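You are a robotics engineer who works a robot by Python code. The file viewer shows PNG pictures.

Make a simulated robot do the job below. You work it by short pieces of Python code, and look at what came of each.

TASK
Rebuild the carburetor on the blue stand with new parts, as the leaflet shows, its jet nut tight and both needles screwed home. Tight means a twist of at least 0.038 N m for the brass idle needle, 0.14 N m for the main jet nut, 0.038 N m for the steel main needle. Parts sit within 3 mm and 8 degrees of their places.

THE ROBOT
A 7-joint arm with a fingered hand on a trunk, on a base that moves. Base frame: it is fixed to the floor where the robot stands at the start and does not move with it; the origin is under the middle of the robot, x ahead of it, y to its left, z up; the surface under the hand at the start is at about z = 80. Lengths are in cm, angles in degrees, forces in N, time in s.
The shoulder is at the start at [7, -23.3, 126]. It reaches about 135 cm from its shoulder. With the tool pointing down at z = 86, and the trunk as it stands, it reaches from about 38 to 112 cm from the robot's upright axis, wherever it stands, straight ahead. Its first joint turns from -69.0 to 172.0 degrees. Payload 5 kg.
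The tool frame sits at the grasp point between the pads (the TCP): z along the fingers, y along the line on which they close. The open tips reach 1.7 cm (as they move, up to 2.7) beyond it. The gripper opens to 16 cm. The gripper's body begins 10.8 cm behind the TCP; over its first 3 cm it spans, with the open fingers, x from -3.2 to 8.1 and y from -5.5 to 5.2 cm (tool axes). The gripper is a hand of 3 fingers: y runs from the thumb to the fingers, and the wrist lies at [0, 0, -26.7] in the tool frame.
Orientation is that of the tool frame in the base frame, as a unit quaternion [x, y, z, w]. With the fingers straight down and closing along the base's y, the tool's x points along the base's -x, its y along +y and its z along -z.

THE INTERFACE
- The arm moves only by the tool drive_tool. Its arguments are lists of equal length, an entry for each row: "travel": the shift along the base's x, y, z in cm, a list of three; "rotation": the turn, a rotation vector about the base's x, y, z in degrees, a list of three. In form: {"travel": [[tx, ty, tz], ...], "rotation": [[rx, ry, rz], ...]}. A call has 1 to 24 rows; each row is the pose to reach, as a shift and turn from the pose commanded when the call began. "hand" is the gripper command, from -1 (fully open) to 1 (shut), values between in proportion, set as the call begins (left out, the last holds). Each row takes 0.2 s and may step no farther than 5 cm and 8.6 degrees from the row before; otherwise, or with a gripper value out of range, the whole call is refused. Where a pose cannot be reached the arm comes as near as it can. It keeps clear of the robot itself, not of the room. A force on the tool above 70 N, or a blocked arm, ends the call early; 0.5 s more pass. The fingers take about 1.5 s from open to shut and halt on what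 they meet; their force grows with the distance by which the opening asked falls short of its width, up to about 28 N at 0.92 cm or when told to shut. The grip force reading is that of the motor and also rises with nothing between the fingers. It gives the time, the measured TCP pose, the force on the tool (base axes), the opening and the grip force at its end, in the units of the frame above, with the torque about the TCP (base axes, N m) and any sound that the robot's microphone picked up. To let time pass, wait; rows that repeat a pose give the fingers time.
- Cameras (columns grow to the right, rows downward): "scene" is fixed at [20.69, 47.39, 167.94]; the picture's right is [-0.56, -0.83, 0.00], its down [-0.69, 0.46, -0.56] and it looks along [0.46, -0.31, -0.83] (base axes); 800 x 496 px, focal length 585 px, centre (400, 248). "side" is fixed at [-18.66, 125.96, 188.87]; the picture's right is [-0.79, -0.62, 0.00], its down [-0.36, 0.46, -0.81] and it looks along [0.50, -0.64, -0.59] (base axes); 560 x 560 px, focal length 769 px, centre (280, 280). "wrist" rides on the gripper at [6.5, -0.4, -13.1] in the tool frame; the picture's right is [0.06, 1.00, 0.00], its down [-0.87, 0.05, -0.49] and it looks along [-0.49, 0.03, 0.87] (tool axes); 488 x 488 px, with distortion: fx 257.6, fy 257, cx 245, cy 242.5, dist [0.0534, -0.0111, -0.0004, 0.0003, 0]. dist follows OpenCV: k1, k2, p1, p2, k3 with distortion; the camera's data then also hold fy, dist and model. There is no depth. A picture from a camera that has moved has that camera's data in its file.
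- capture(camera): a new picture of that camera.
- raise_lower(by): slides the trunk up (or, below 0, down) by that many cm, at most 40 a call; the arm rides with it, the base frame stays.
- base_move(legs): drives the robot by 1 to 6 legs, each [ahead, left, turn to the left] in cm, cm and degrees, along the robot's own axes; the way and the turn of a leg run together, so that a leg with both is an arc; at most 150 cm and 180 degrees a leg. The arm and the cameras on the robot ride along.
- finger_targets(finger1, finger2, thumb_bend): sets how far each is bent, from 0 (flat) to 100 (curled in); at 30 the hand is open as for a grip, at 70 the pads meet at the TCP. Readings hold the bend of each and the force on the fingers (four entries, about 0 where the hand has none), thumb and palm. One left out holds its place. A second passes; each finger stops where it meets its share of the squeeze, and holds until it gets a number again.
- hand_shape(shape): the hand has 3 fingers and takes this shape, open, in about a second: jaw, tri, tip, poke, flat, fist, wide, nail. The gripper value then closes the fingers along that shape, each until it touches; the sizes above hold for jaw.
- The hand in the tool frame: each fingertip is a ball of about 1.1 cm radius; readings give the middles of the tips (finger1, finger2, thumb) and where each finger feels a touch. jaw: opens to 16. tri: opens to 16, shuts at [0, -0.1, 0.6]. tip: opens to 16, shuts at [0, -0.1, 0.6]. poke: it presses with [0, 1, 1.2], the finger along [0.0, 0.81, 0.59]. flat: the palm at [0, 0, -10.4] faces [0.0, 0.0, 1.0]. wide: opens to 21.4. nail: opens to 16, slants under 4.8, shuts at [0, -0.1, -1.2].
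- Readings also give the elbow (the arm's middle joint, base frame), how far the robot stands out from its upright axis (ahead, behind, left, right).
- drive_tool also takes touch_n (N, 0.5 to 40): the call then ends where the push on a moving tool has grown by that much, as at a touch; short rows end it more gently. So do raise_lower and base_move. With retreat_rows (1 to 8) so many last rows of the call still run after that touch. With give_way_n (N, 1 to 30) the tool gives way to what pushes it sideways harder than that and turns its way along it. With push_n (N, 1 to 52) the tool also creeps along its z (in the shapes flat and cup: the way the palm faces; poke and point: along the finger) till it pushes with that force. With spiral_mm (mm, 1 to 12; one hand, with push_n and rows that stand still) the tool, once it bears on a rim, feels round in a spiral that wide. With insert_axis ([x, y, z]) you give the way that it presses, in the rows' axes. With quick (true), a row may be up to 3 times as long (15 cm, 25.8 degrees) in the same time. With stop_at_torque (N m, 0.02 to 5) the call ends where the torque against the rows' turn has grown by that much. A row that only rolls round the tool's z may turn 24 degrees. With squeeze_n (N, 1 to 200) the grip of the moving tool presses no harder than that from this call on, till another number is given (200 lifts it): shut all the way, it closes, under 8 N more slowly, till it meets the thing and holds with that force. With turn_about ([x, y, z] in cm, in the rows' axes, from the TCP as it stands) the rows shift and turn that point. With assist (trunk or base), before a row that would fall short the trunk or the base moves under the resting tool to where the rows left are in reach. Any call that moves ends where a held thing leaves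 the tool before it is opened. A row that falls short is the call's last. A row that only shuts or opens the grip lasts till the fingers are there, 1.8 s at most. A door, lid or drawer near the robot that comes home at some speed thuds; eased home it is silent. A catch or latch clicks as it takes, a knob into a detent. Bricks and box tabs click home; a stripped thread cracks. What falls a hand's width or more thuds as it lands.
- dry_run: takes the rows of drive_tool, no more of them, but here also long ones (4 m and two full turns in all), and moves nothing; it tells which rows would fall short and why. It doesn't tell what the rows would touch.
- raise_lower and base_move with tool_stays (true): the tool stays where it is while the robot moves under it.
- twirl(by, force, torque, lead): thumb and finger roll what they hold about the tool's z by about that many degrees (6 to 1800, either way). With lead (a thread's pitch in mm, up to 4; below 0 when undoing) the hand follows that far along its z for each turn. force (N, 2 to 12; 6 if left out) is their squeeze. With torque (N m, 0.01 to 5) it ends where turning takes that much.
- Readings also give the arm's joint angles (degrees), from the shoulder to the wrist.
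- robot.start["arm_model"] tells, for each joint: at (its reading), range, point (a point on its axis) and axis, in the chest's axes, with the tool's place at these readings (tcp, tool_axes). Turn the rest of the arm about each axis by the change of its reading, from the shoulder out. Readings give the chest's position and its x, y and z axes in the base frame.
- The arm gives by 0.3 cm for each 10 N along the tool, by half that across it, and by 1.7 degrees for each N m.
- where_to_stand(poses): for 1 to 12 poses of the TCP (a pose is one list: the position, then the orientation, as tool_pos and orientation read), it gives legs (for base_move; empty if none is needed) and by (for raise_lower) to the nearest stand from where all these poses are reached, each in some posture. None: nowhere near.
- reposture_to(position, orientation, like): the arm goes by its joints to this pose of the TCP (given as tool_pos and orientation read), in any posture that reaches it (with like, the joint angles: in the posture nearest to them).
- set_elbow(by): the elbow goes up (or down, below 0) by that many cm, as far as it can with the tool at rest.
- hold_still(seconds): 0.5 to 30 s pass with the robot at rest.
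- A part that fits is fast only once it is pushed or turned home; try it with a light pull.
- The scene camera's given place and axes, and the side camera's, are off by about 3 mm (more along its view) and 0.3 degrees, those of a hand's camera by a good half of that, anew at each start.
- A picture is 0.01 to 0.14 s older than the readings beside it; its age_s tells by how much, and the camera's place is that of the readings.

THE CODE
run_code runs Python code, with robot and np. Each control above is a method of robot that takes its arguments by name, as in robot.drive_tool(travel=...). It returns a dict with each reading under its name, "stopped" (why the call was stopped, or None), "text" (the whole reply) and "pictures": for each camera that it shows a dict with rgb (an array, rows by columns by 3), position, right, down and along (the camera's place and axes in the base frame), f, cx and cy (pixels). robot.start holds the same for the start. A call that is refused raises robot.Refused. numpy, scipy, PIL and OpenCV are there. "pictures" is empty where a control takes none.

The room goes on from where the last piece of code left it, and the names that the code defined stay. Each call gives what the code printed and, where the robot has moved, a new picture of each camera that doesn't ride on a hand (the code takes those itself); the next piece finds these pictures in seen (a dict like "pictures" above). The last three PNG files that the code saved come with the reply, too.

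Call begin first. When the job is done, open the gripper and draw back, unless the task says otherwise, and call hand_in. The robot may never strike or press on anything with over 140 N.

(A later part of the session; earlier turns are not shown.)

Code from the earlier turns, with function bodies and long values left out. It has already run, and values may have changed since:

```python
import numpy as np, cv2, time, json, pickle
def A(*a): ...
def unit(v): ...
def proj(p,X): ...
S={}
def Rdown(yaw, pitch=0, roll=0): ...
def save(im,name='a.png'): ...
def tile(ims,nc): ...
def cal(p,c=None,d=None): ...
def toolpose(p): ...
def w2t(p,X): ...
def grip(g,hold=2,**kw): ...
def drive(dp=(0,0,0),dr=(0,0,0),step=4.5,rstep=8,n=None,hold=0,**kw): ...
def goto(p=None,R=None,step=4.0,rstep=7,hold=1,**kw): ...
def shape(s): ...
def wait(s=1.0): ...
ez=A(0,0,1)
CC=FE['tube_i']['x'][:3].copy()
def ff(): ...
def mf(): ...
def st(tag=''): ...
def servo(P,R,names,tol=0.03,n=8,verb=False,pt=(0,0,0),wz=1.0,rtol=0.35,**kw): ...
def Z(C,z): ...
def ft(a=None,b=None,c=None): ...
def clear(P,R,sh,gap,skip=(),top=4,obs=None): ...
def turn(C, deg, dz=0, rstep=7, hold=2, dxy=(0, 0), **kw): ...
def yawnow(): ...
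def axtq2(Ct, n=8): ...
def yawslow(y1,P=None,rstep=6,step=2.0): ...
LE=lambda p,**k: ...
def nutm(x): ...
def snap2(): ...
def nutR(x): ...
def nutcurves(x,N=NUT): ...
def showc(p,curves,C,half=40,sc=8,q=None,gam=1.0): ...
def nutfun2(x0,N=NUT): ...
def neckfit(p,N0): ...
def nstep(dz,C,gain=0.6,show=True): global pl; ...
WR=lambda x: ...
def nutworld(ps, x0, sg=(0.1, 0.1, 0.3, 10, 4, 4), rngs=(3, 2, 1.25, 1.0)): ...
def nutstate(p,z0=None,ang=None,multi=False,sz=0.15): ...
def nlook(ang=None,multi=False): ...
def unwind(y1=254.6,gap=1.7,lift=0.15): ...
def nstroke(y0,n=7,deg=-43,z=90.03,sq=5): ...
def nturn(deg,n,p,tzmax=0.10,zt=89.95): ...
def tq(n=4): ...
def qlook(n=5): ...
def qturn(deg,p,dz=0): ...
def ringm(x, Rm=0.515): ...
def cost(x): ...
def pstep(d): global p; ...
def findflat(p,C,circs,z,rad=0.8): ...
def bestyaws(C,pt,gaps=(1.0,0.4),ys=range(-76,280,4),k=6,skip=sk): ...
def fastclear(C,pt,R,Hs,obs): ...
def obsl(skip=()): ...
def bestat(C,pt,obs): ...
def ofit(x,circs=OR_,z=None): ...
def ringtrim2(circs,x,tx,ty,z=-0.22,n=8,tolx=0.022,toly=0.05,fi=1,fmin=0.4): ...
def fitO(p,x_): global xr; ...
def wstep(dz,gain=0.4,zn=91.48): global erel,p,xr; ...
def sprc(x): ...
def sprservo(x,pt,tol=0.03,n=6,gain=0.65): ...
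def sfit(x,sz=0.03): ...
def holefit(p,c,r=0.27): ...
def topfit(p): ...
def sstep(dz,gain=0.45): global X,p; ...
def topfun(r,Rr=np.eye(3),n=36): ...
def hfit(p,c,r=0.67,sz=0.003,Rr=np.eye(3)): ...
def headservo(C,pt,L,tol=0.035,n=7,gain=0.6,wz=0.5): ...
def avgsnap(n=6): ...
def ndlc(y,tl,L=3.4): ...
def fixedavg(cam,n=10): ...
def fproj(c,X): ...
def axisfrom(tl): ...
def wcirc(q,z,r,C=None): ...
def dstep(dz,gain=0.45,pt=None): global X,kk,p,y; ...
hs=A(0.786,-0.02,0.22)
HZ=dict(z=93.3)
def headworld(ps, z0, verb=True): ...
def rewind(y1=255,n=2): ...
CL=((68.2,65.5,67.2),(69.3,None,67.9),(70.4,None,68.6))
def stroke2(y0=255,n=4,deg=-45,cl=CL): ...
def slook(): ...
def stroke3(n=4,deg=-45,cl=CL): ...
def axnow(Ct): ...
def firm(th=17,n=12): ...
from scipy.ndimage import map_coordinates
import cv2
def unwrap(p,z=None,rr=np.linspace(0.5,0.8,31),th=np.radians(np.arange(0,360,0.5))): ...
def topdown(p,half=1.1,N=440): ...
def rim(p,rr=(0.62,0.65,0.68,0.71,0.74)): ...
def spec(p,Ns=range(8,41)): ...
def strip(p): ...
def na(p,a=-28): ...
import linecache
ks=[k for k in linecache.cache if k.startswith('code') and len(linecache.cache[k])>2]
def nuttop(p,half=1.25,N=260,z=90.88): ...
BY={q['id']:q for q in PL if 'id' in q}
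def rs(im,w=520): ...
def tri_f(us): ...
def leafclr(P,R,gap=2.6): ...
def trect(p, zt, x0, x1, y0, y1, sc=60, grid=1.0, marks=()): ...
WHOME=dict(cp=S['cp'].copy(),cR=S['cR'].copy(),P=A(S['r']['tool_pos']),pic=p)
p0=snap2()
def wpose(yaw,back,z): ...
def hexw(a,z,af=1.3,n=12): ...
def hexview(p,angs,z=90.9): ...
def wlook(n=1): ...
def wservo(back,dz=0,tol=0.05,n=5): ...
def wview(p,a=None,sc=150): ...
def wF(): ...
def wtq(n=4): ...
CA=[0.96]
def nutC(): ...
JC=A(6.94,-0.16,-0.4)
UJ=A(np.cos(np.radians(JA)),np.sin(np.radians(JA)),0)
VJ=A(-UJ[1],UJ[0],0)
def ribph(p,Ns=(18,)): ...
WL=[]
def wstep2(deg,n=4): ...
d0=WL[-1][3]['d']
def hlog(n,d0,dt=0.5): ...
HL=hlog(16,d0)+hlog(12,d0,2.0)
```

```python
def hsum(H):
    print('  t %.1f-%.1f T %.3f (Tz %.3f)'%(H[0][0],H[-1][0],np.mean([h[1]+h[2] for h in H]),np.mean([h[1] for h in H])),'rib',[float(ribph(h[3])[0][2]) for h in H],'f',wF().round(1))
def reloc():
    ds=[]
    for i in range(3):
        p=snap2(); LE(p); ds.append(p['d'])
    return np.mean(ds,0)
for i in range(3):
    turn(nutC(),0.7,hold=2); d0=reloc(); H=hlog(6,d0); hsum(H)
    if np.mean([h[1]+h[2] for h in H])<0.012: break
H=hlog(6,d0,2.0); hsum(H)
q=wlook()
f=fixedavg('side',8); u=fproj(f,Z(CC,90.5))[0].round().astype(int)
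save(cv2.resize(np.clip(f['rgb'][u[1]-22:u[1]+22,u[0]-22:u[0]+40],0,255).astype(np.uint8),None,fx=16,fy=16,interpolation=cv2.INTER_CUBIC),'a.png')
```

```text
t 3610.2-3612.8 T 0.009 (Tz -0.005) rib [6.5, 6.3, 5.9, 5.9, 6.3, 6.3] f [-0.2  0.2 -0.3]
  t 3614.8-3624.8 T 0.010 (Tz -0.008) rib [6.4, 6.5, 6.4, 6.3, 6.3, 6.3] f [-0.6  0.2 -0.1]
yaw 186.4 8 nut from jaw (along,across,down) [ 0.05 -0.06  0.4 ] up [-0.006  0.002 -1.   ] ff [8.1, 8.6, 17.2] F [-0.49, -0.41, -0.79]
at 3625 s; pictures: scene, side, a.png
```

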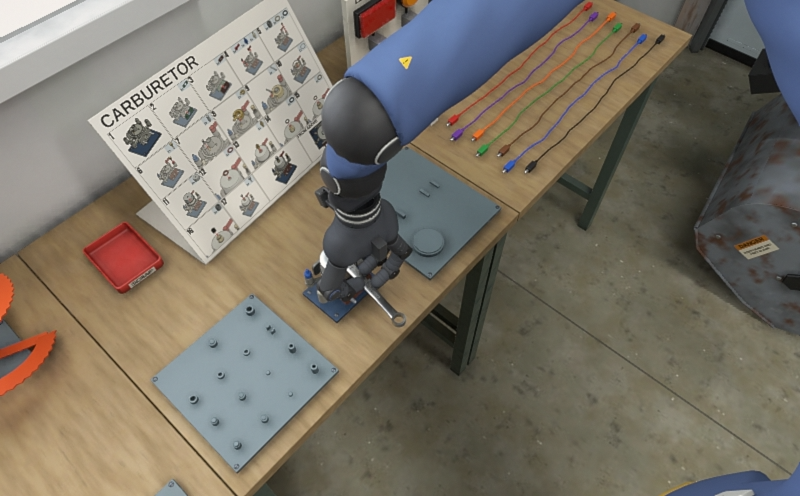

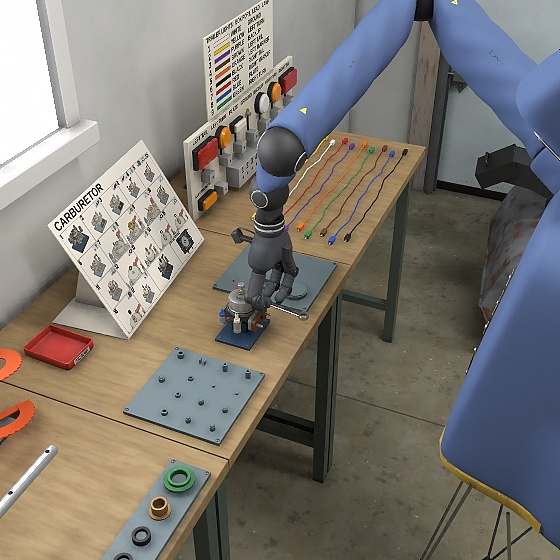

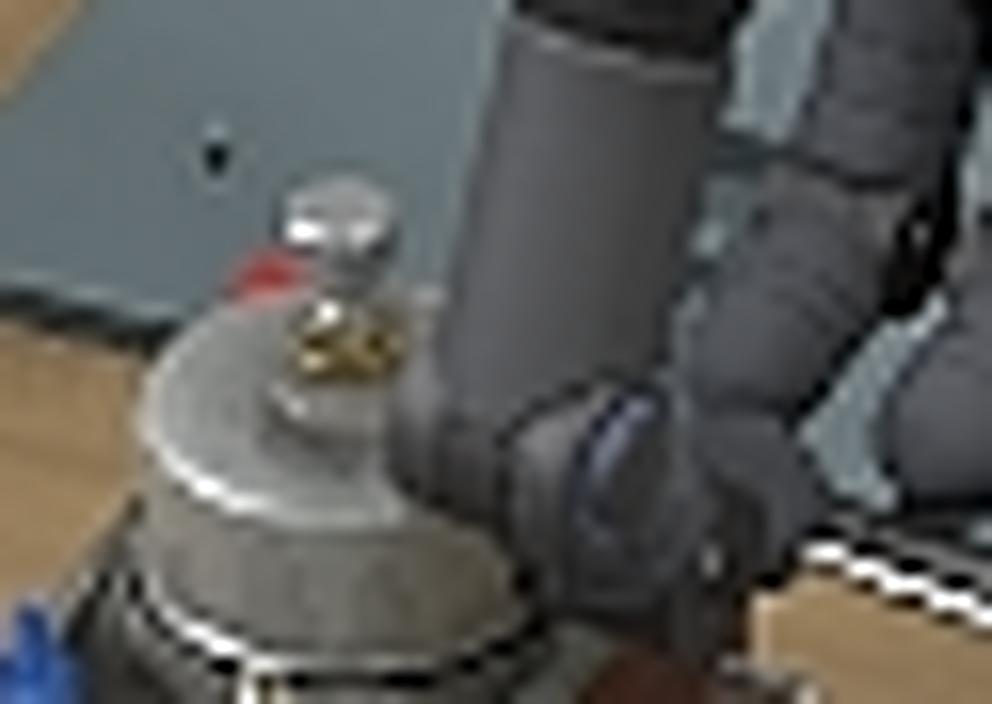

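```python
for i in range(1225,1304):
    q=BY.get(i)
    if q is not None and 't' in q and 'd' in q:
        P,R=toolpose(q); print(i,'yaw %.1f'%(np.degrees(np.arctan2(-R[1,0],-R[0,0]))%360),q['t'],np.round(q['c'],2),[k for k in q if k in('time',)])
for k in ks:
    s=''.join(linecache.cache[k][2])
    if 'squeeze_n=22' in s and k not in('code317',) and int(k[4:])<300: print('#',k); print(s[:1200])
```

```text
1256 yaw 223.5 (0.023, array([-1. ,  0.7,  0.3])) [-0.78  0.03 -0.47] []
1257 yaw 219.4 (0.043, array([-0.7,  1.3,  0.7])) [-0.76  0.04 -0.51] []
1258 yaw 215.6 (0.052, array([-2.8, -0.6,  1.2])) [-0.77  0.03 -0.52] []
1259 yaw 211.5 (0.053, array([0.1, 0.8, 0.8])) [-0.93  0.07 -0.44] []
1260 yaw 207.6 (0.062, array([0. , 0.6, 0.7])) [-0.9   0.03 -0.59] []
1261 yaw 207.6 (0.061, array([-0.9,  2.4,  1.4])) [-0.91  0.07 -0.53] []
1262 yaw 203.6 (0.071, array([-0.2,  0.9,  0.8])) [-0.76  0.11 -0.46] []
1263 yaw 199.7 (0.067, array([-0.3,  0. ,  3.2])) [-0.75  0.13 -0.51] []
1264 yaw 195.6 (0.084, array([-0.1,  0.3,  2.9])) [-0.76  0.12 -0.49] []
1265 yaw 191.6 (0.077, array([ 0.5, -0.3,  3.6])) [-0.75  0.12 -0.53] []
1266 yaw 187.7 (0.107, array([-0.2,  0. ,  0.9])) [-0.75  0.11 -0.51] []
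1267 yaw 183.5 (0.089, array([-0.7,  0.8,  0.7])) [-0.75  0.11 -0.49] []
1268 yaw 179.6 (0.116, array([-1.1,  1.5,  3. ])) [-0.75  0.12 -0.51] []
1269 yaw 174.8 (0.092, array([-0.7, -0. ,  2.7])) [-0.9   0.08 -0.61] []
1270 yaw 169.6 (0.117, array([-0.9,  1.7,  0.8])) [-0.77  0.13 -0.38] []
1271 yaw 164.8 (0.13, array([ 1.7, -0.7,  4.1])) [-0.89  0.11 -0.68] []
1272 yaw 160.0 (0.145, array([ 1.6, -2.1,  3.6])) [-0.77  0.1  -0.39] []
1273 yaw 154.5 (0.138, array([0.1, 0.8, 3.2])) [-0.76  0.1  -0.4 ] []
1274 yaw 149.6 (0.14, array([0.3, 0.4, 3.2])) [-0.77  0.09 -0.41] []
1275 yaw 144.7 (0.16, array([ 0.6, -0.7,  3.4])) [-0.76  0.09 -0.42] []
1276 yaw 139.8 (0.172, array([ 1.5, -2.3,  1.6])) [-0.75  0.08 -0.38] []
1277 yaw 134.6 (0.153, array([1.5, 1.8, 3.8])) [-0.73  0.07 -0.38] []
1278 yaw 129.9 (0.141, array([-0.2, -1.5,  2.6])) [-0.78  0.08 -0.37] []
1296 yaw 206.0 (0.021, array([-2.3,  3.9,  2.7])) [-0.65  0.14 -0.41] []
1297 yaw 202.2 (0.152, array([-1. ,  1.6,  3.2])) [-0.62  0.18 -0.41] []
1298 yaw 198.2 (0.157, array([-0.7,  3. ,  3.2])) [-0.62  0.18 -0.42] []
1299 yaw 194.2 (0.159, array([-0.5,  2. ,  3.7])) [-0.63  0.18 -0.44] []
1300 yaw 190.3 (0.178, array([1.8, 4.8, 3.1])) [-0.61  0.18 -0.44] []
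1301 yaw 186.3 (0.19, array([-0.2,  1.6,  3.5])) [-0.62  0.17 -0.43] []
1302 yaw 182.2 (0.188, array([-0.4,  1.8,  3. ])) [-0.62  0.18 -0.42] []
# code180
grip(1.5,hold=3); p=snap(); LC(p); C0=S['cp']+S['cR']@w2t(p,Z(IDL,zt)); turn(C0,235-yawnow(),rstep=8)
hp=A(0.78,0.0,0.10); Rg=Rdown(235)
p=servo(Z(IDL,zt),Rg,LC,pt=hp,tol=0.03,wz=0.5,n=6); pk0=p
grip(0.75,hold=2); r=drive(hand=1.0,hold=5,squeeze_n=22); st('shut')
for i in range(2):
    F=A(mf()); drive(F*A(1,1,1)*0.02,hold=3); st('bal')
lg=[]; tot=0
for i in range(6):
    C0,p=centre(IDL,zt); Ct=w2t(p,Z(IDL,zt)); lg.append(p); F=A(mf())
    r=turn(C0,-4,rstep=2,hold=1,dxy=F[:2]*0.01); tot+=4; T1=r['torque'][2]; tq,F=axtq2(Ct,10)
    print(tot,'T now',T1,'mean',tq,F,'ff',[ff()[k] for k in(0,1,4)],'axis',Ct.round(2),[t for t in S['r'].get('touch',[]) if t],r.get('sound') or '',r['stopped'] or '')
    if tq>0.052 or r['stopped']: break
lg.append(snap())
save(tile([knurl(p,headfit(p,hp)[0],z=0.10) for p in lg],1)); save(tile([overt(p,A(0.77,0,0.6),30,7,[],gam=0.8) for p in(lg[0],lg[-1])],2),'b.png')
at 3625 s; pictures: none, as the robot has not moved
```

```python
FL_=[]
def fstep(deg):
    turn(nutC(),deg,hold=0); r=S['r']; r_=S['cR']@A(JC[0]+0.05,JC[1],0)
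    T=r['torque'][2]+np.cross(-r_/100,A(r['wrist_force']))[2]; p=snap2(); FL_.append((r['time'],T,p,r.get('sound'),r['stopped'],r['wrist_force'])); return T,r.get('sound')
print(S['r']['time'])
fstep(-2.0)
for i in range(5):
    T,snd=fstep(-1.5)
    if T>0.32 or snd or (len(FL_)>2 and np.mean([x[1] for x in FL_[-2:]])>0.29): break
d0=reloc(); H=hlog(4,d0)
for t,T,p,snd,stp,F in FL_:
    k=LE(p); P,R=toolpose(p); print(t,'yaw %.1f'%(np.degrees(np.arctan2(-R[1,0],-R[0,0]))%360),'T %.3f'%T,'rib',ribph(p)[0][2],k,F,snd or '',stp or '')
hsum(H)
turn(nutC(),1.5,hold=2); d0=reloc(); hsum(hlog(4,d0))
```

```text
3624.8
3625.4 yaw 184.6 T 0.185 rib 4.9 8 [-1.7, -2.4, -0.3]  
3626.0 yaw 183.3 T 0.259 rib 4.0 7 [-1.5, -3.1, 0.2]  
3626.4 yaw 181.9 T 0.250 rib 2.4 8 [-2.2, -3.4, -1.2]  
3627.2 yaw 180.3 T 0.315 rib 1.8 8 [-1.1, -3.1, -1.1]  
3627.7 yaw 178.9 T 0.250 rib 0.4 8 [-1.7, -2.7, -1.5]  
3628.2 yaw 177.2 T 0.299 rib -1.5 8 [-2.4, -2.2, -2.3]  
  t 3628.7-3630.2 T 0.215 (Tz 0.092) rib [-1.5, -1.7, -2.2, -2.1] f [-3.5  1.1  0.3]
  t 3631.4-3632.9 T 0.009 (Tz -0.005) rib [-0.8, -1.1, -1.8, -1.4] f [-2.7 -0.4 -0.8]
at 3633 s; pictures: scene, side
```

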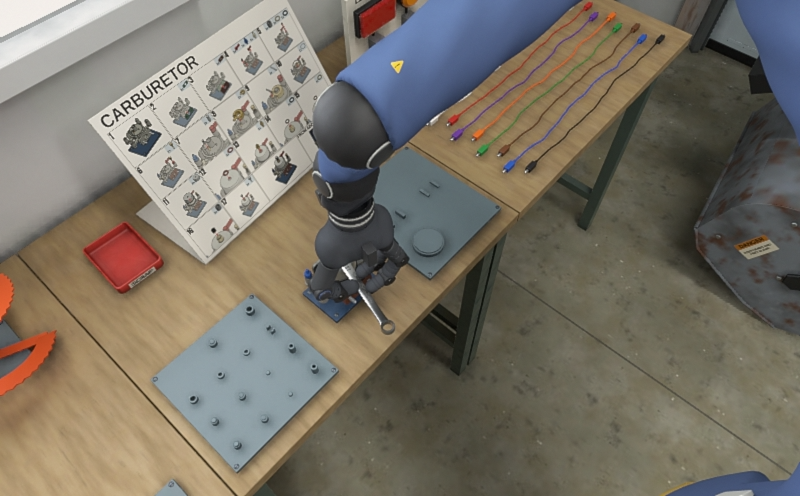

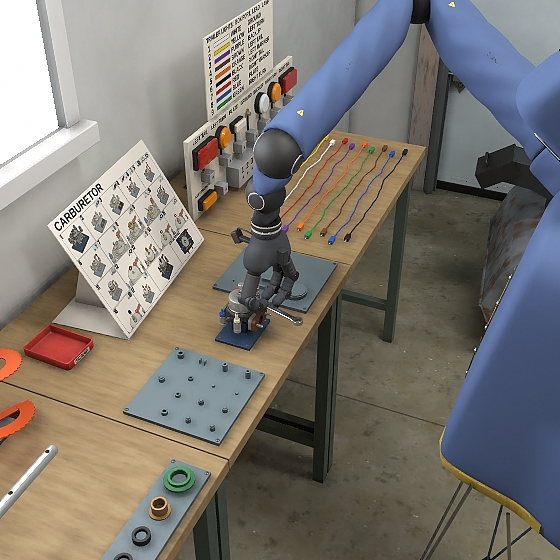

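```python
drive(S['cR']@(UJ*-0.1)+ez*-0.03,hold=3); print(wtq(2),wF().round(2))
turn(nutC(),1.0,hold=2); print(wtq(3),wF().round(2))
pl_=[]
for i in range(12):
    f=wF(); lat=np.clip(f[1]*0.025,-0.05,0.05) if abs(f[1])>0.7 else 0
    drive(S['cR']@(UJ*-0.2+VJ*lat)+ez*(np.clip(f[2]*0.05,-0.04,0.04) if abs(f[2])>0.4 else 0),hold=3); q=wlook(); CA[0]=q['c'][0]; pl_.append(q); f=wF(); 
    t=wtq(1)[0] if CA[0]<1.3 else 0; print('     f',f.round(2),t)
    if f[0]>4.5 or abs(f[1])>3 or abs(f[2])>1.6 or q['c'][0]>1.9: break
    if abs(t)>0.06: turn(nutC(),0.4*np.sign(t),hold=1)
save(tile([wview(x,None,110) for x in pl_[-6:]],3),'b.png')
```

```text
(-0.008, array([ 2. , -0.4, -0.5])) [1.79 0.76 0.33]
(0.0, array([-0.1, -0.4, -0.6])) [-0.42  0.67  0.4 ]
yaw 179.4 7 nut from jaw (along,across,down) [ 0.36 -0.06  0.25] up [-0.007  0.002 -1.   ] ff [9.1, 8.0, 17.2] F [0.34, -0.94, -0.77]  
     f [ 0.13  0.99 -0.03] 0.01
yaw 179.5 8 nut from jaw (along,across,down) [ 0.5  -0.06  0.26] up [-0.007  0.001 -1.   ] ff [9.2, 8.2, 17.2] F [0.44, -0.48, -0.88]  
     f [ 0.32  0.56 -0.14] -0.014
yaw 179.6 8 nut from jaw (along,across,down) [ 0.73 -0.07  0.24] up [-0.008  0.001 -1.   ] ff [8.8, 8.1, 17.4] F [0.48, -0.09, -0.82]  
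     f [ 0.45  0.19 -0.08] -0.028
yaw 179.4 8 nut from jaw (along,across,down) [ 0.94 -0.07  0.32] up [-0.007  0.002 -1.   ] ff [9.2, 8.3, 17.0] F [0.53, -1.03, -0.72]  
     f [0.29 1.12 0.02] 0.026
yaw 179.5 6 nut from jaw (along,across,down) [ 1.15 -0.11  0.27] up [-0.007  0.002 -1.   ] ff [8.5, 8.2, 17.4] F [0.0, 0.03, -0.38]  
     f [ 0.01 -0.03  0.36] -0.031
yaw 179.4 6 nut from jaw (along,across,down) [ 1.36 -0.09  0.34] up [-0.006  0.001 -1.   ] ff [8.9, 8.3, 17.3] F [-0.13, -0.81, -0.8]  
     f [-0.3   0.76 -0.06] 0
yaw 179.5 6 nut from jaw (along,across,down) [ 1.49 -0.12  0.29] up [-0.007  0.001 -1.   ] ff [8.5, 8.2, 17.4] F [-0.17, 0.33, -1.24]  
     f [-0.09 -0.36 -0.5 ] 0
yaw 179.5 6 nut from jaw (along,across,down) [ 1.69 -0.09  0.25] up [-0.005  0.001 -1.   ] ff [8.4, 8.2, 17.3] F [-0.16, -0.21, -1.12]  
     f [-0.2   0.17 -0.38] 0
yaw 179.5 6 nut from jaw (along,across,down) [ 1.96 -0.09  0.27] up [-0.007  0.    -1.   ] ff [8.5, 8.2, 17.3] F [-0.17, 0.28, -0.47]  
     f [-0.1  -0.31  0.27] 0
at 3648 s; pictures: scene, side, b.png
```

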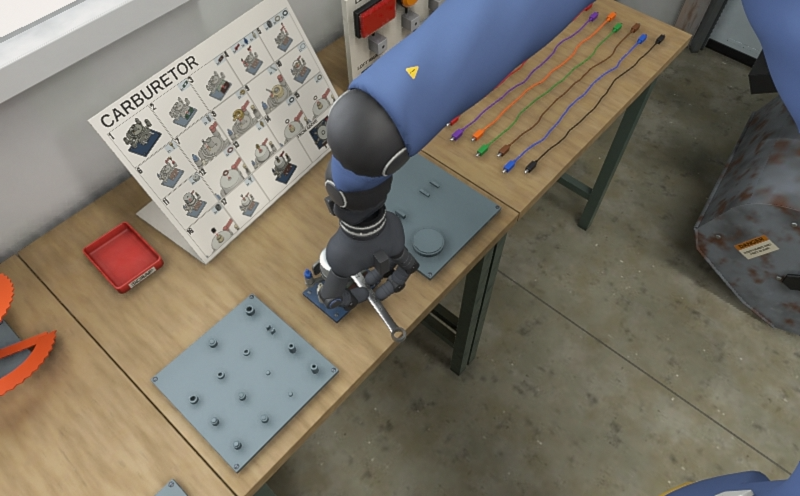

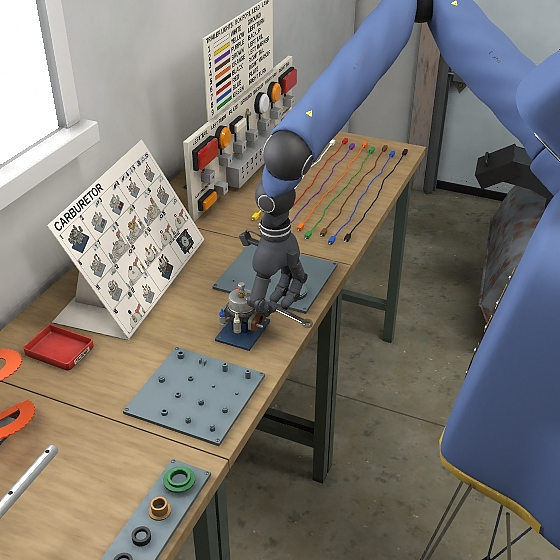

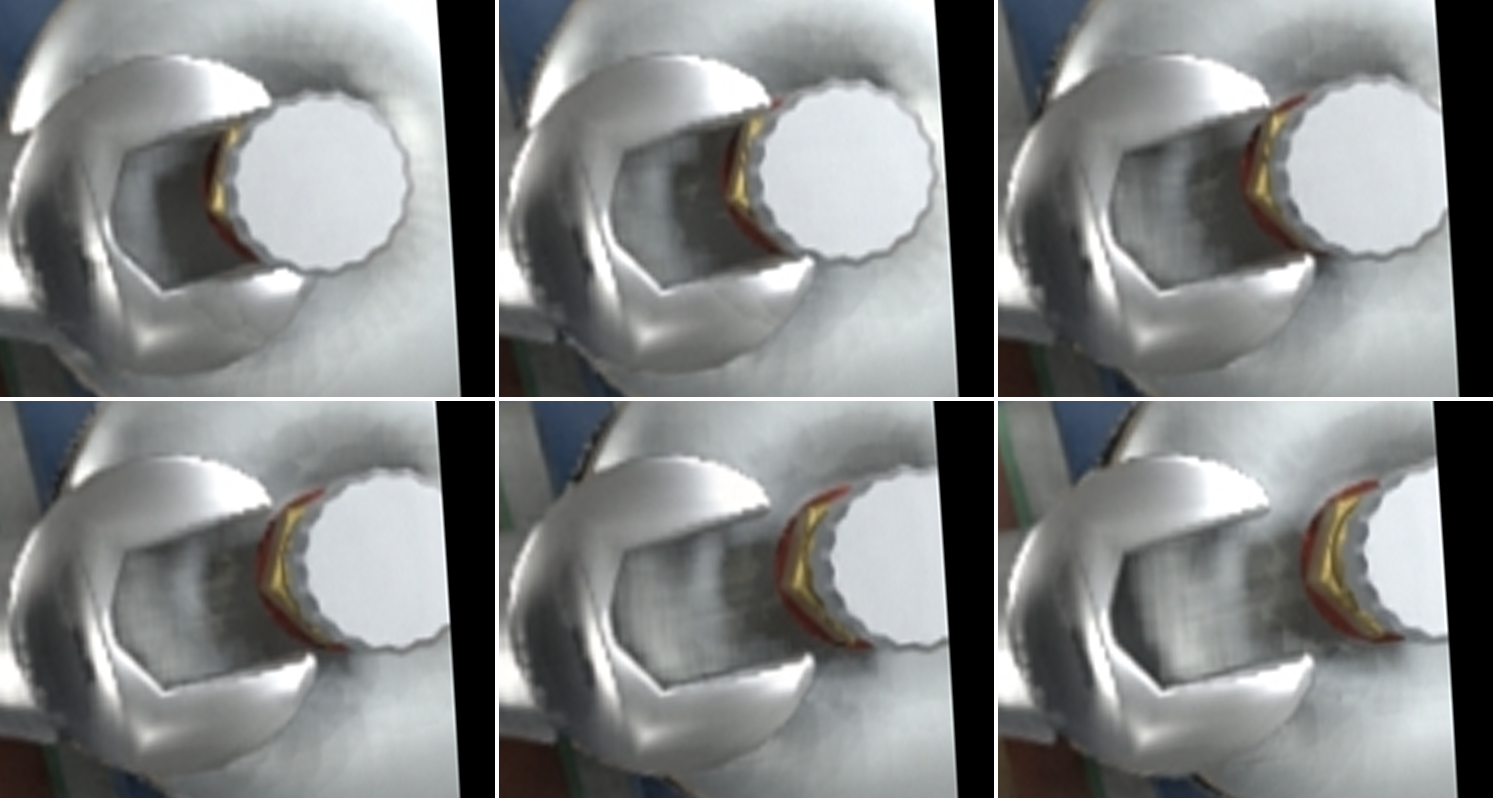

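```python
pnut=pl_[-1]
drive((0,0,1),step=0.5); goto(Z(S['cp'],95),None,step=1.0); st()
yawslow(140,A(65,36,95),rstep=4,step=1.2); yawslow(101.6,A(70,41,95),rstep=4,step=1.2); st()
goto(A(76,43.4,90),WHOME['cR'],step=1.2)
Ph=WHOME['cp']+WHOME['cR']@A(0.12,-0.2,0)
goto(Z(Ph,84),WHOME['cR'],step=1.2); goto(Z(Ph,Ph[2]+0.8),WHOME['cR'],step=0.6); drive(hold=3); st()
for i in range(14):
    drive((0,0,-0.09),hold=3); F=mf(); print(S['r']['tool_pos'][2],F,[ff()[k] for k in(0,1,4)])
    if F[2]>0.2: break
st(); p=snap2()
save(tile([trect(q,-0.55,-10,10,-2.0,2.0,75) for q in (p0,p)],1),'a.png')
```

```text
z 95.11 gap 0.22 gf 18.1 ff [8.4, 8.3, 0.1, 0.1, 17.3, 0.0] F [-0.7, -0.4, -0.9] T [0.02, 0.0, -0.02] tips [[1.52, 1.28, -1.07], [-1.49, 1.3, -1.03], [-0.02, -1.52, -1.18]]  {'touch': [[1.67, 0.73, -0.07], [-1.63, 0.63, -0.11], [0.07, -0.74, -0.13]]}
 z 95.08 gap 0.22 gf 18.5 ff [7.9, 8.8, 0.1, 0.1, 16.8, 0.1] F [0.7, 0.1, -0.9] T [0.0, -0.01, -0.04] tips [[1.52, 1.28, -1.07], [-1.49, 1.3, -1.03], [-0.02, -1.52, -1.18]]  {'touch': [[1.72, 0.75, -0.14], [-1.62, 0.65, -0.09], [0.04, -0.72, -0.08]]}
 z 81.17 gap 0.22 gf 18.2 ff [7.8, 8.8, 0.0, 0.0, 16.7, 0.1] F [-0.09, 0.1, -0.71] T [0.0, -0.03, -0.01] tips [[1.52, 1.28, -1.07], [-1.49, 1.3, -1.03], [-0.02, -1.52, -1.18]]  {'touch': [[1.66, 0.7, -0.15], [-1.64, 0.53, -0.09], [0.01, -0.71, -0.09]]}
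80.91 [0.17, 0.12, -0.64] [7.9, 8.8, 16.8]
80.83 [-0.11, -0.48, -0.81] [7.8, 8.7, 16.9]
80.79 [-0.17, 0.07, -0.42] [7.9, 8.8, 16.9]
80.65 [-0.29, -0.09, -0.79] [7.9, 8.7, 16.7]
80.63 [0.33, -0.02, -0.74] [7.9, 8.8, 16.8]
80.46 [-0.21, -0.18, -0.72] [7.7, 9.7, 17.3]
80.44 [-0.44, -0.15, -0.28] [7.6, 9.8, 17.4]
80.41 [-0.73, 0.42, 2.12] [8.1, 10.0, 17.8]
 z 80.41 gap 0.2 gf 18.4 ff [8.1, 10.0, 0.1, 0.1, 17.8, 0.0] F [-0.73, 0.42, 2.12] T [0.01, 0.04, 0.0] tips [[1.5, 1.26, -1.02], [-1.49, 1.3, -1.03], [-0.02, -1.52, -1.18]]  {'touch': [[1.72, 0.74, -0.14], [-1.62, 0.58, -0.04], [-0.08, -0.68, -0.09]]}
at 3668 s; pictures: scene, side, a.png
```

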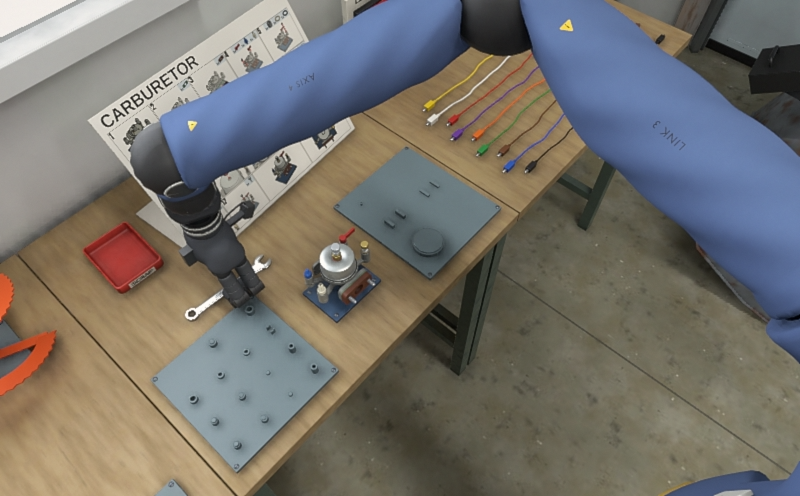

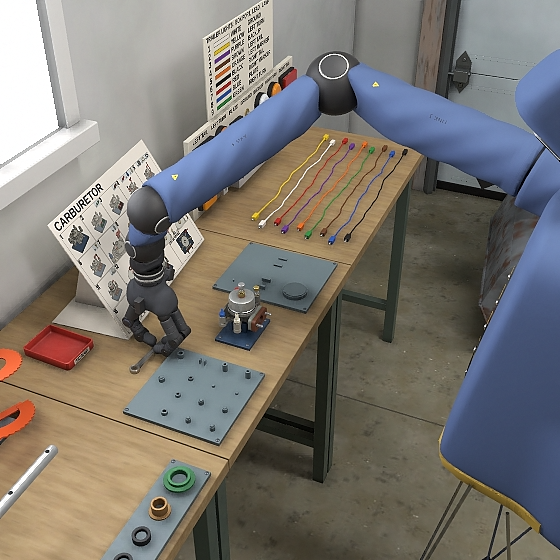

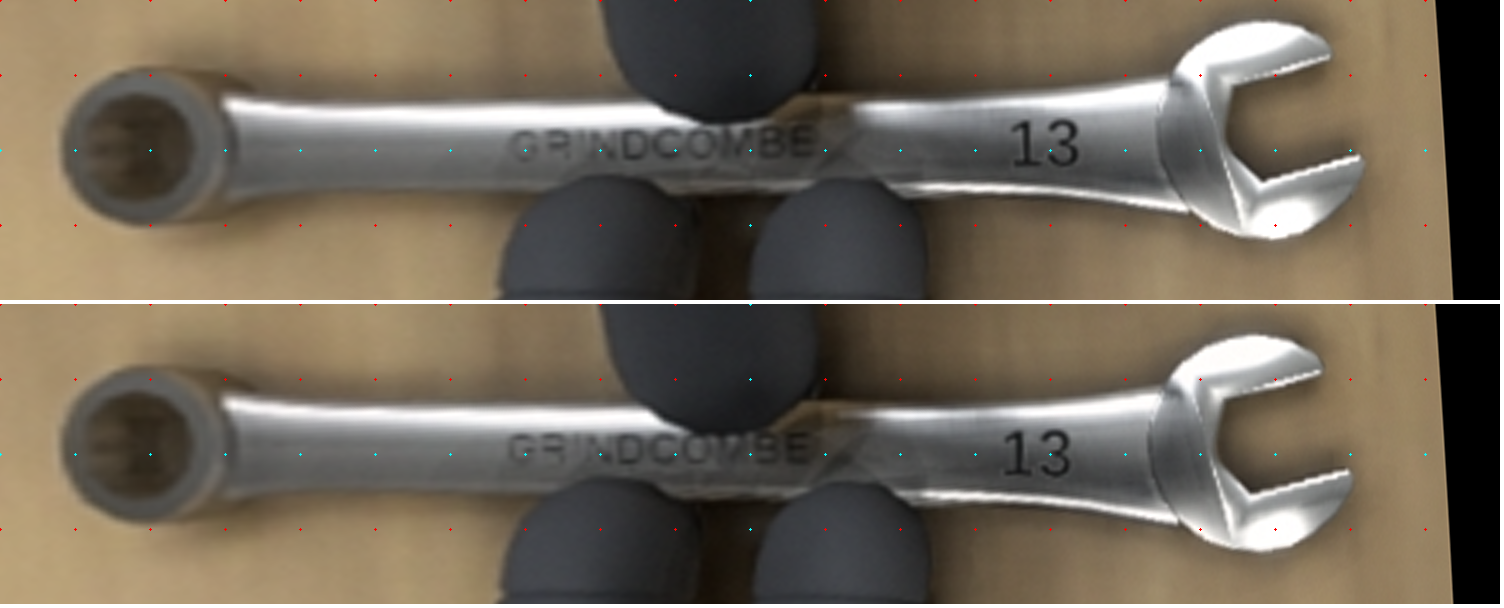

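```python
grip(1.7,hold=4); st(); drive((0,0,2),step=0.4,hold=1); st(); pw=snap2()
goto(A(79.4,43.2,87),None,step=2); goto(A(72,40,101),None,step=3)
shape('tip'); grip(2.3,hold=3,squeeze_n=12)
def hexang(p,rng=np.arange(-90,-30,1.0),z=90.88):
    # darkness/brightness of the hex's lower outline against the red washer, on the side toward the camera
    q=cal(p); rgb=p['rgb'].astype(float); red=(rgb[...,0]-rgb[...,1])/(rgb.sum(2)+30); dcam=unit(Z(q['position']-Z(CC,90),0)); sc_=[]
    for a in rng:
        s=0;n=0
        for k in range(6):
            nn=A(np.cos(np.radians(a+60*k)),np.sin(np.radians(a+60*k)),0)
            if nn@dcam<0.35: continue
            tt=np.cross(ez,nn); X=Z(CC,89.92)+0.65*nn+np.linspace(-0.3,0.3,9)[:,None]*tt
            uo=proj(q,X+0.06*nn); ui=proj(q,X-0.06*nn)
            s+=(map_coordinates(red,[uo[:,1],uo[:,0]],order=1)-map_coordinates(red,[ui[:,1],ui[:,0]],order=1)).mean(); n+=1
        sc_.append(s/max(n,1))
    return float(rng[np.argmax(sc_)]),round(float(np.max(sc_)),3)
def topcheck():
    R=Rdown(200); out=[]
    goto(Z(S['cp'],max(S['cp'][2],97)),None,step=2)
    yawslow(200,Z(CC-R@A(7.3,-0.4,0),97),rstep=8,step=3); goto(Z(CC-R@A(7.3,-0.4,0),93.5),R,step=2); drive(hold=2)
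    ps=[]
    for i in range(3):
        p=snap2(); k=LE(p); ps.append(p)
    print('rib',[ribph(p)[0][1:] for p in ps],k)
    goto(Z(CC-R@A(9.6,-0.4,0),93.5),R,step=2); drive(hold=2); p2=snap2(); k=LE(p2); print('hex',hexang(p2),k)
    goto(Z(S['cp'],97),None,step=2)
    return ps[0],p2
print(clear(Z(CC-Rdown(200)@A(7.3,-0.4,0),93.5),Rdown(200),'tip',2.3,top=2))
tc0=topcheck()
save(tile([trect(pw,82.35-80.75,-10,10,-2.0,2.0,75)],1),'a.png')
save(tile([wview(tc0[0],None,110)]+hexview(tc0[1],(None,-75)),3),'b.png')
```

```text
z 80.26 gap 1.83 gf 0.1 ff [0.1, 0.0, 0.0, 0.0, 0.0, 0.1] F [0.0, 0.08, 0.83] T [0.02, 0.04, 0.01] tips [[1.48, 1.89, -1.16], [-1.53, 1.97, -1.14], [0.03, -2.04, -1.33]]  
 z 82.27 gap 1.8 gf 0.1 ff [0.0, 0.0, 0.0, 0.1, 0.0, 0.0] F [0.1, -0.5, -0.2] T [-0.02, -0.01, -0.01] tips [[1.48, 1.89, -1.16], [-1.53, 1.97, -1.14], [0.03, -2.04, -1.33]]  
[(3.36, 'bowlC', 0), (4.68, 'idlN', 0)]
rib [(np.float64(5.46), np.float64(-1.8)), (np.float64(5.49), np.float64(-1.8)), (np.float64(5.78), np.float64(-1.8))] 7
hex (-71.0, 0.096) 6
at 3686 s; pictures: scene, side, a.png, b.png
```

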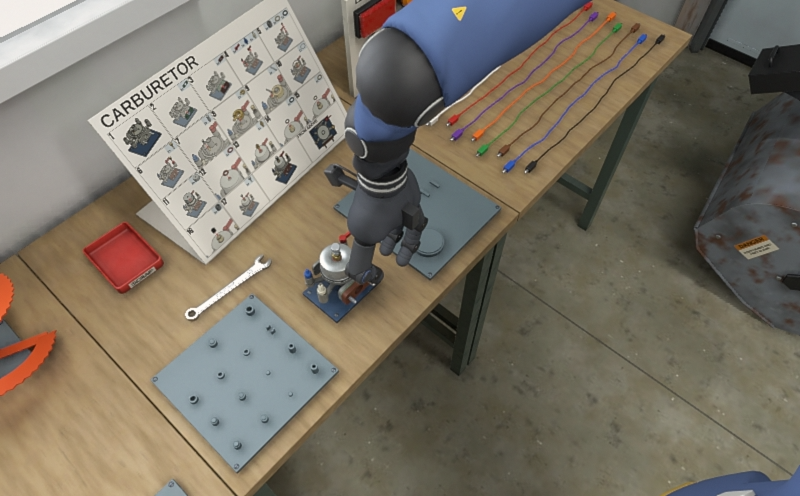

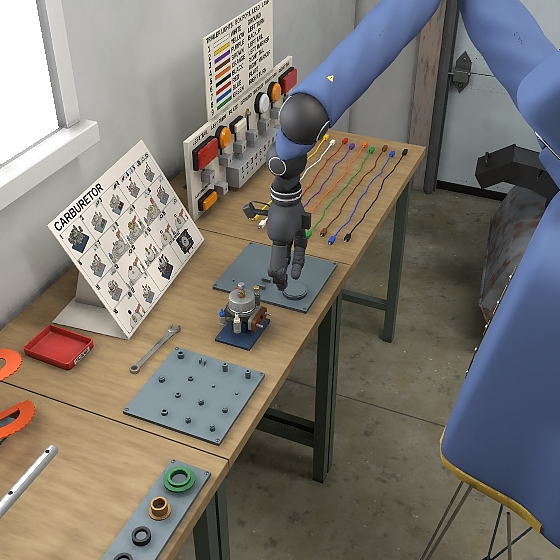

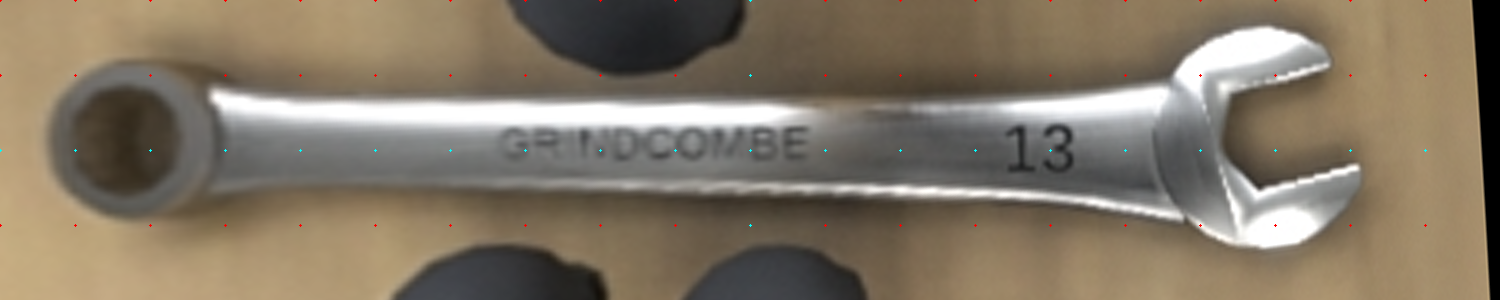

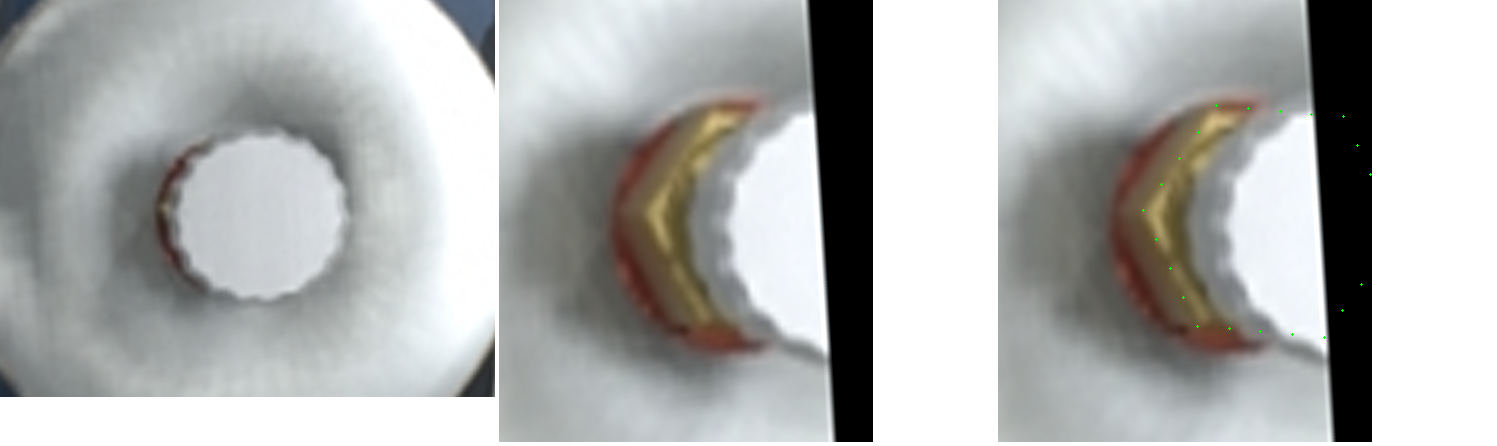

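```python
HZ['z']=92.92
R=Rdown(228); goto(Z(CC,96.5)-R@hs,R,step=2,rstep=7); goto(Z(CC,HZ['z']+1.0)-R@hs,R,step=1); drive(hold=1)
p=servo(Z(CC,HZ['z']),R,LE,pt=A(0.76,-0.02,0.18),tol=0.05,wz=0.6,n=4)
p,yy=headservo(Z(CC,HZ['z']),A(0.786,-0.02,0.16),LE,tol=0.04,n=4,gain=0.6)
for t in CL: ft(*t)
print(ff(),mf())
a,c=70.4,68.6
for i in range(4):
    f=ff()
    if min(f[0],f[4])>8: break
    a+=1.1 if f[0]<=f[4]+1 else 0.5; c+=0.9 if f[4]<=f[0]+1 else 0.4; ft(a,None,c); print(a,c,ff(),mf(),S['r'].get('touch'))
q=slook(); NL=[q]; hc=A(q['c'][0]+0.02,q['c'][1],0.5)
print('rest',axtq2(hc,6))
for i in range(3):
    F=A(mf()); d=S['cR']@A(np.clip((hc[0]-0.786)*0.5,-0.05,0.05),0,0)
    turn(S['cp']+S['cR']@hc,-10,dxy=d[:2]+np.clip(F[:2]*0.01,-0.03,0.03),rstep=5,hold=0); snd=S['r'].get('sound'); o=[axnow(hc)]
    for j in range(4): wait(0.5); o.append(axnow(hc))
    p=snap2(); k=LE(p); c_=w2t(p,Z(CC,HZ['z'])); NL.append(p)
    print(round(yawnow()%360,1),np.round(o,2),'mean %.3f'%np.mean(o),[ff()[k] for k in (0,4)],mf(),snd,k,c_.round(2),[t[2] for t in S['r'].get('touch',[]) if t])
    if k>=7: hc=A(c_[0]+0.02,c_[1],0.5)
save(tile([strip(p) for p in NL],1),'a.png'); save(tile([nuttop(p,N=380) for p in NL],4),'b.png')
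```

```text
servo end [ 0.012 -0.016 -0.008] [ 0.345  0.117 -0.061] it 4 n 9
  head [0.784 0.026 0.184 0.668] 24 9 [0.027 0.025] [0.1, 0.0, 0.0]
  head [ 0.784 -0.074  0.196  0.672] 22 9 [ 0.016 -0.06 ] [0.1, 0.1, 0.0]
  head [0.783 0.027 0.197 0.669] 25 9 [0.011 0.04 ] [0.0, 0.1, 0.1]
  head [ 0.801 -0.077  0.189  0.67 ] 19 9 [ 0.029 -0.065] [0.1, 0.1, 0.0]
[5.1, 0.1, 0.1, 0.0, 4.5, 0.1] [1.25, 0.2, 0.1]
71.5 69.5 [7.1, 0.1, 0.0, 0.1, 8.8, 0.0] [0.09, 1.19, 0.71] [[1.1, 0.66, 0.71], None, [0.54, -0.62, 0.54]]
72.6 69.9 [7.3, 0.0, 0.1, 0.1, 6.3, 0.0] [0.85, 0.54, 1.43] [[1.07, 0.59, 0.79], None, [0.47, -0.72, 0.34]]
73.69999999999999 70.80000000000001 [7.8, 0.1, 0.0, 0.1, 13.0, 0.0] [-1.19, 0.61, 1.22] [[1.09, 0.71, 0.69], None, [0.43, -0.58, 0.59]]
74.79999999999998 71.20000000000002 [5.2, 0.0, 0.0, 0.0, 7.5, 0.1] [-3.08, -0.06, 0.5] [[1.03, 0.59, 0.74], None, [0.5, -0.68, 0.56]]
yaw 228 9 c [ 0.73 -0.    0.13] head [ 0.77 -0.03] 14 ff [5.2, 7.5] F [-3.08, -0.06, 0.5] Tz 0.03 tz [0.74, 0.56]  
rest (0.011, array([-2.4, -0.6,  0.3]))
217.6 [0.03 0.03 0.03 0.05 0.02] mean 0.030 [5.5, 7.1] [-2.44, -0.36, 0.33] None 10 [ 0.72 -0.06  0.09] [0.66, 0.62]
207.6 [ 0.01  0.02  0.01  0.02 -0.02] mean 0.009 [6.3, 5.9] [0.06, -0.22, -0.1] None 10 [ 0.75 -0.05  0.11] [0.71, 0.59]
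197.6 [0.02 0.05 0.04 0.05 0.08] mean 0.046 [7.1, 7.1] [-0.06, -0.95, -0.13] None 11 [ 0.79 -0.05  0.1 ] [0.65, 0.66]
at 3712 s; pictures: scene, side, a.png, b.png
```

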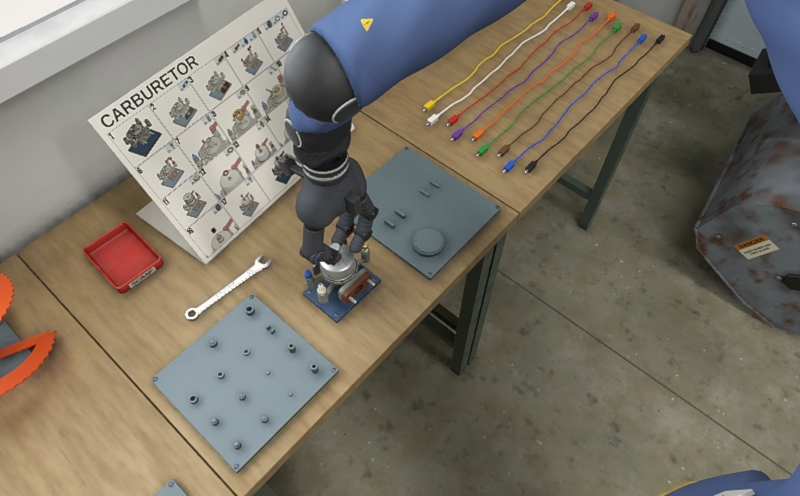

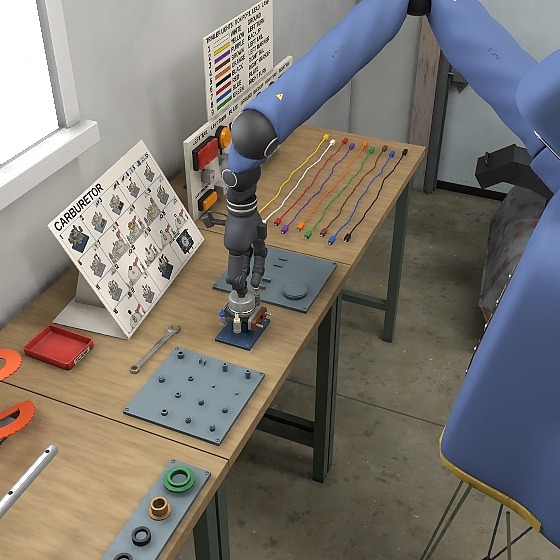

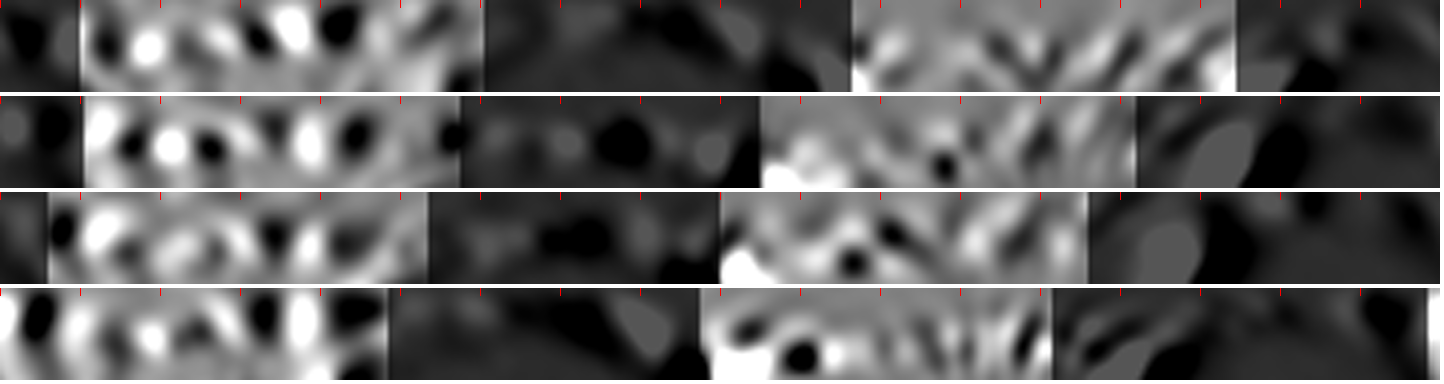

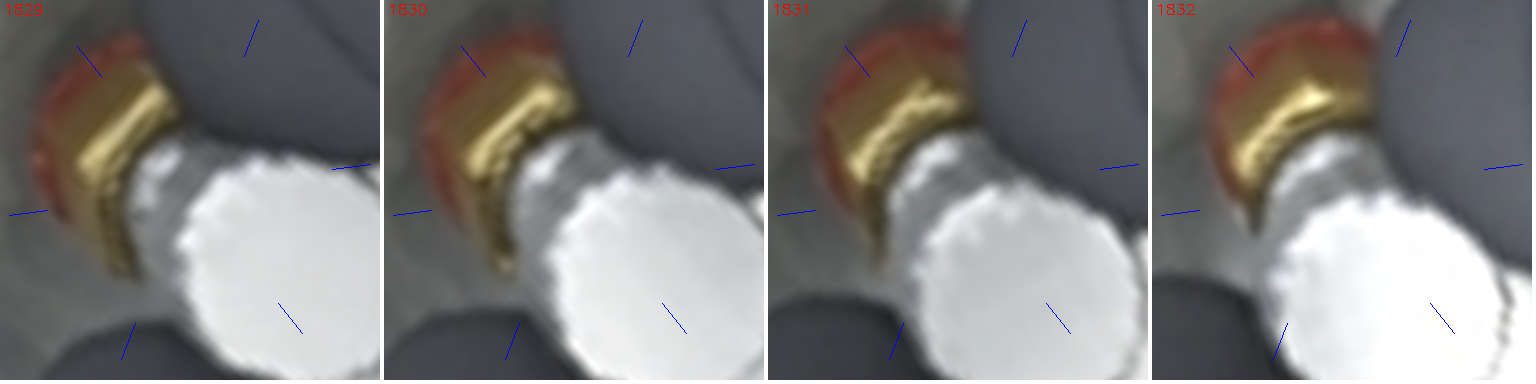

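```python
grip(2.6,hold=3); drive((0,0,2.5),step=0.8)
tc1=topcheck()
save(tile([wview(tc0[0],None,110),wview(tc1[0],None,110)],2),'a.png')
save(tile(hexview(tc0[1],(None,-74))+hexview(tc1[1],(None,-74)),4),'b.png')
```

```text
rib [(np.float64(5.94), np.float64(-2.7)), (np.float64(5.86), np.float64(-2.7)), (np.float64(5.74), np.float64(-2.7))] 7
hex (-72.0, 0.094) 5
at 3721 s; pictures: scene, side, a.png, b.png
```

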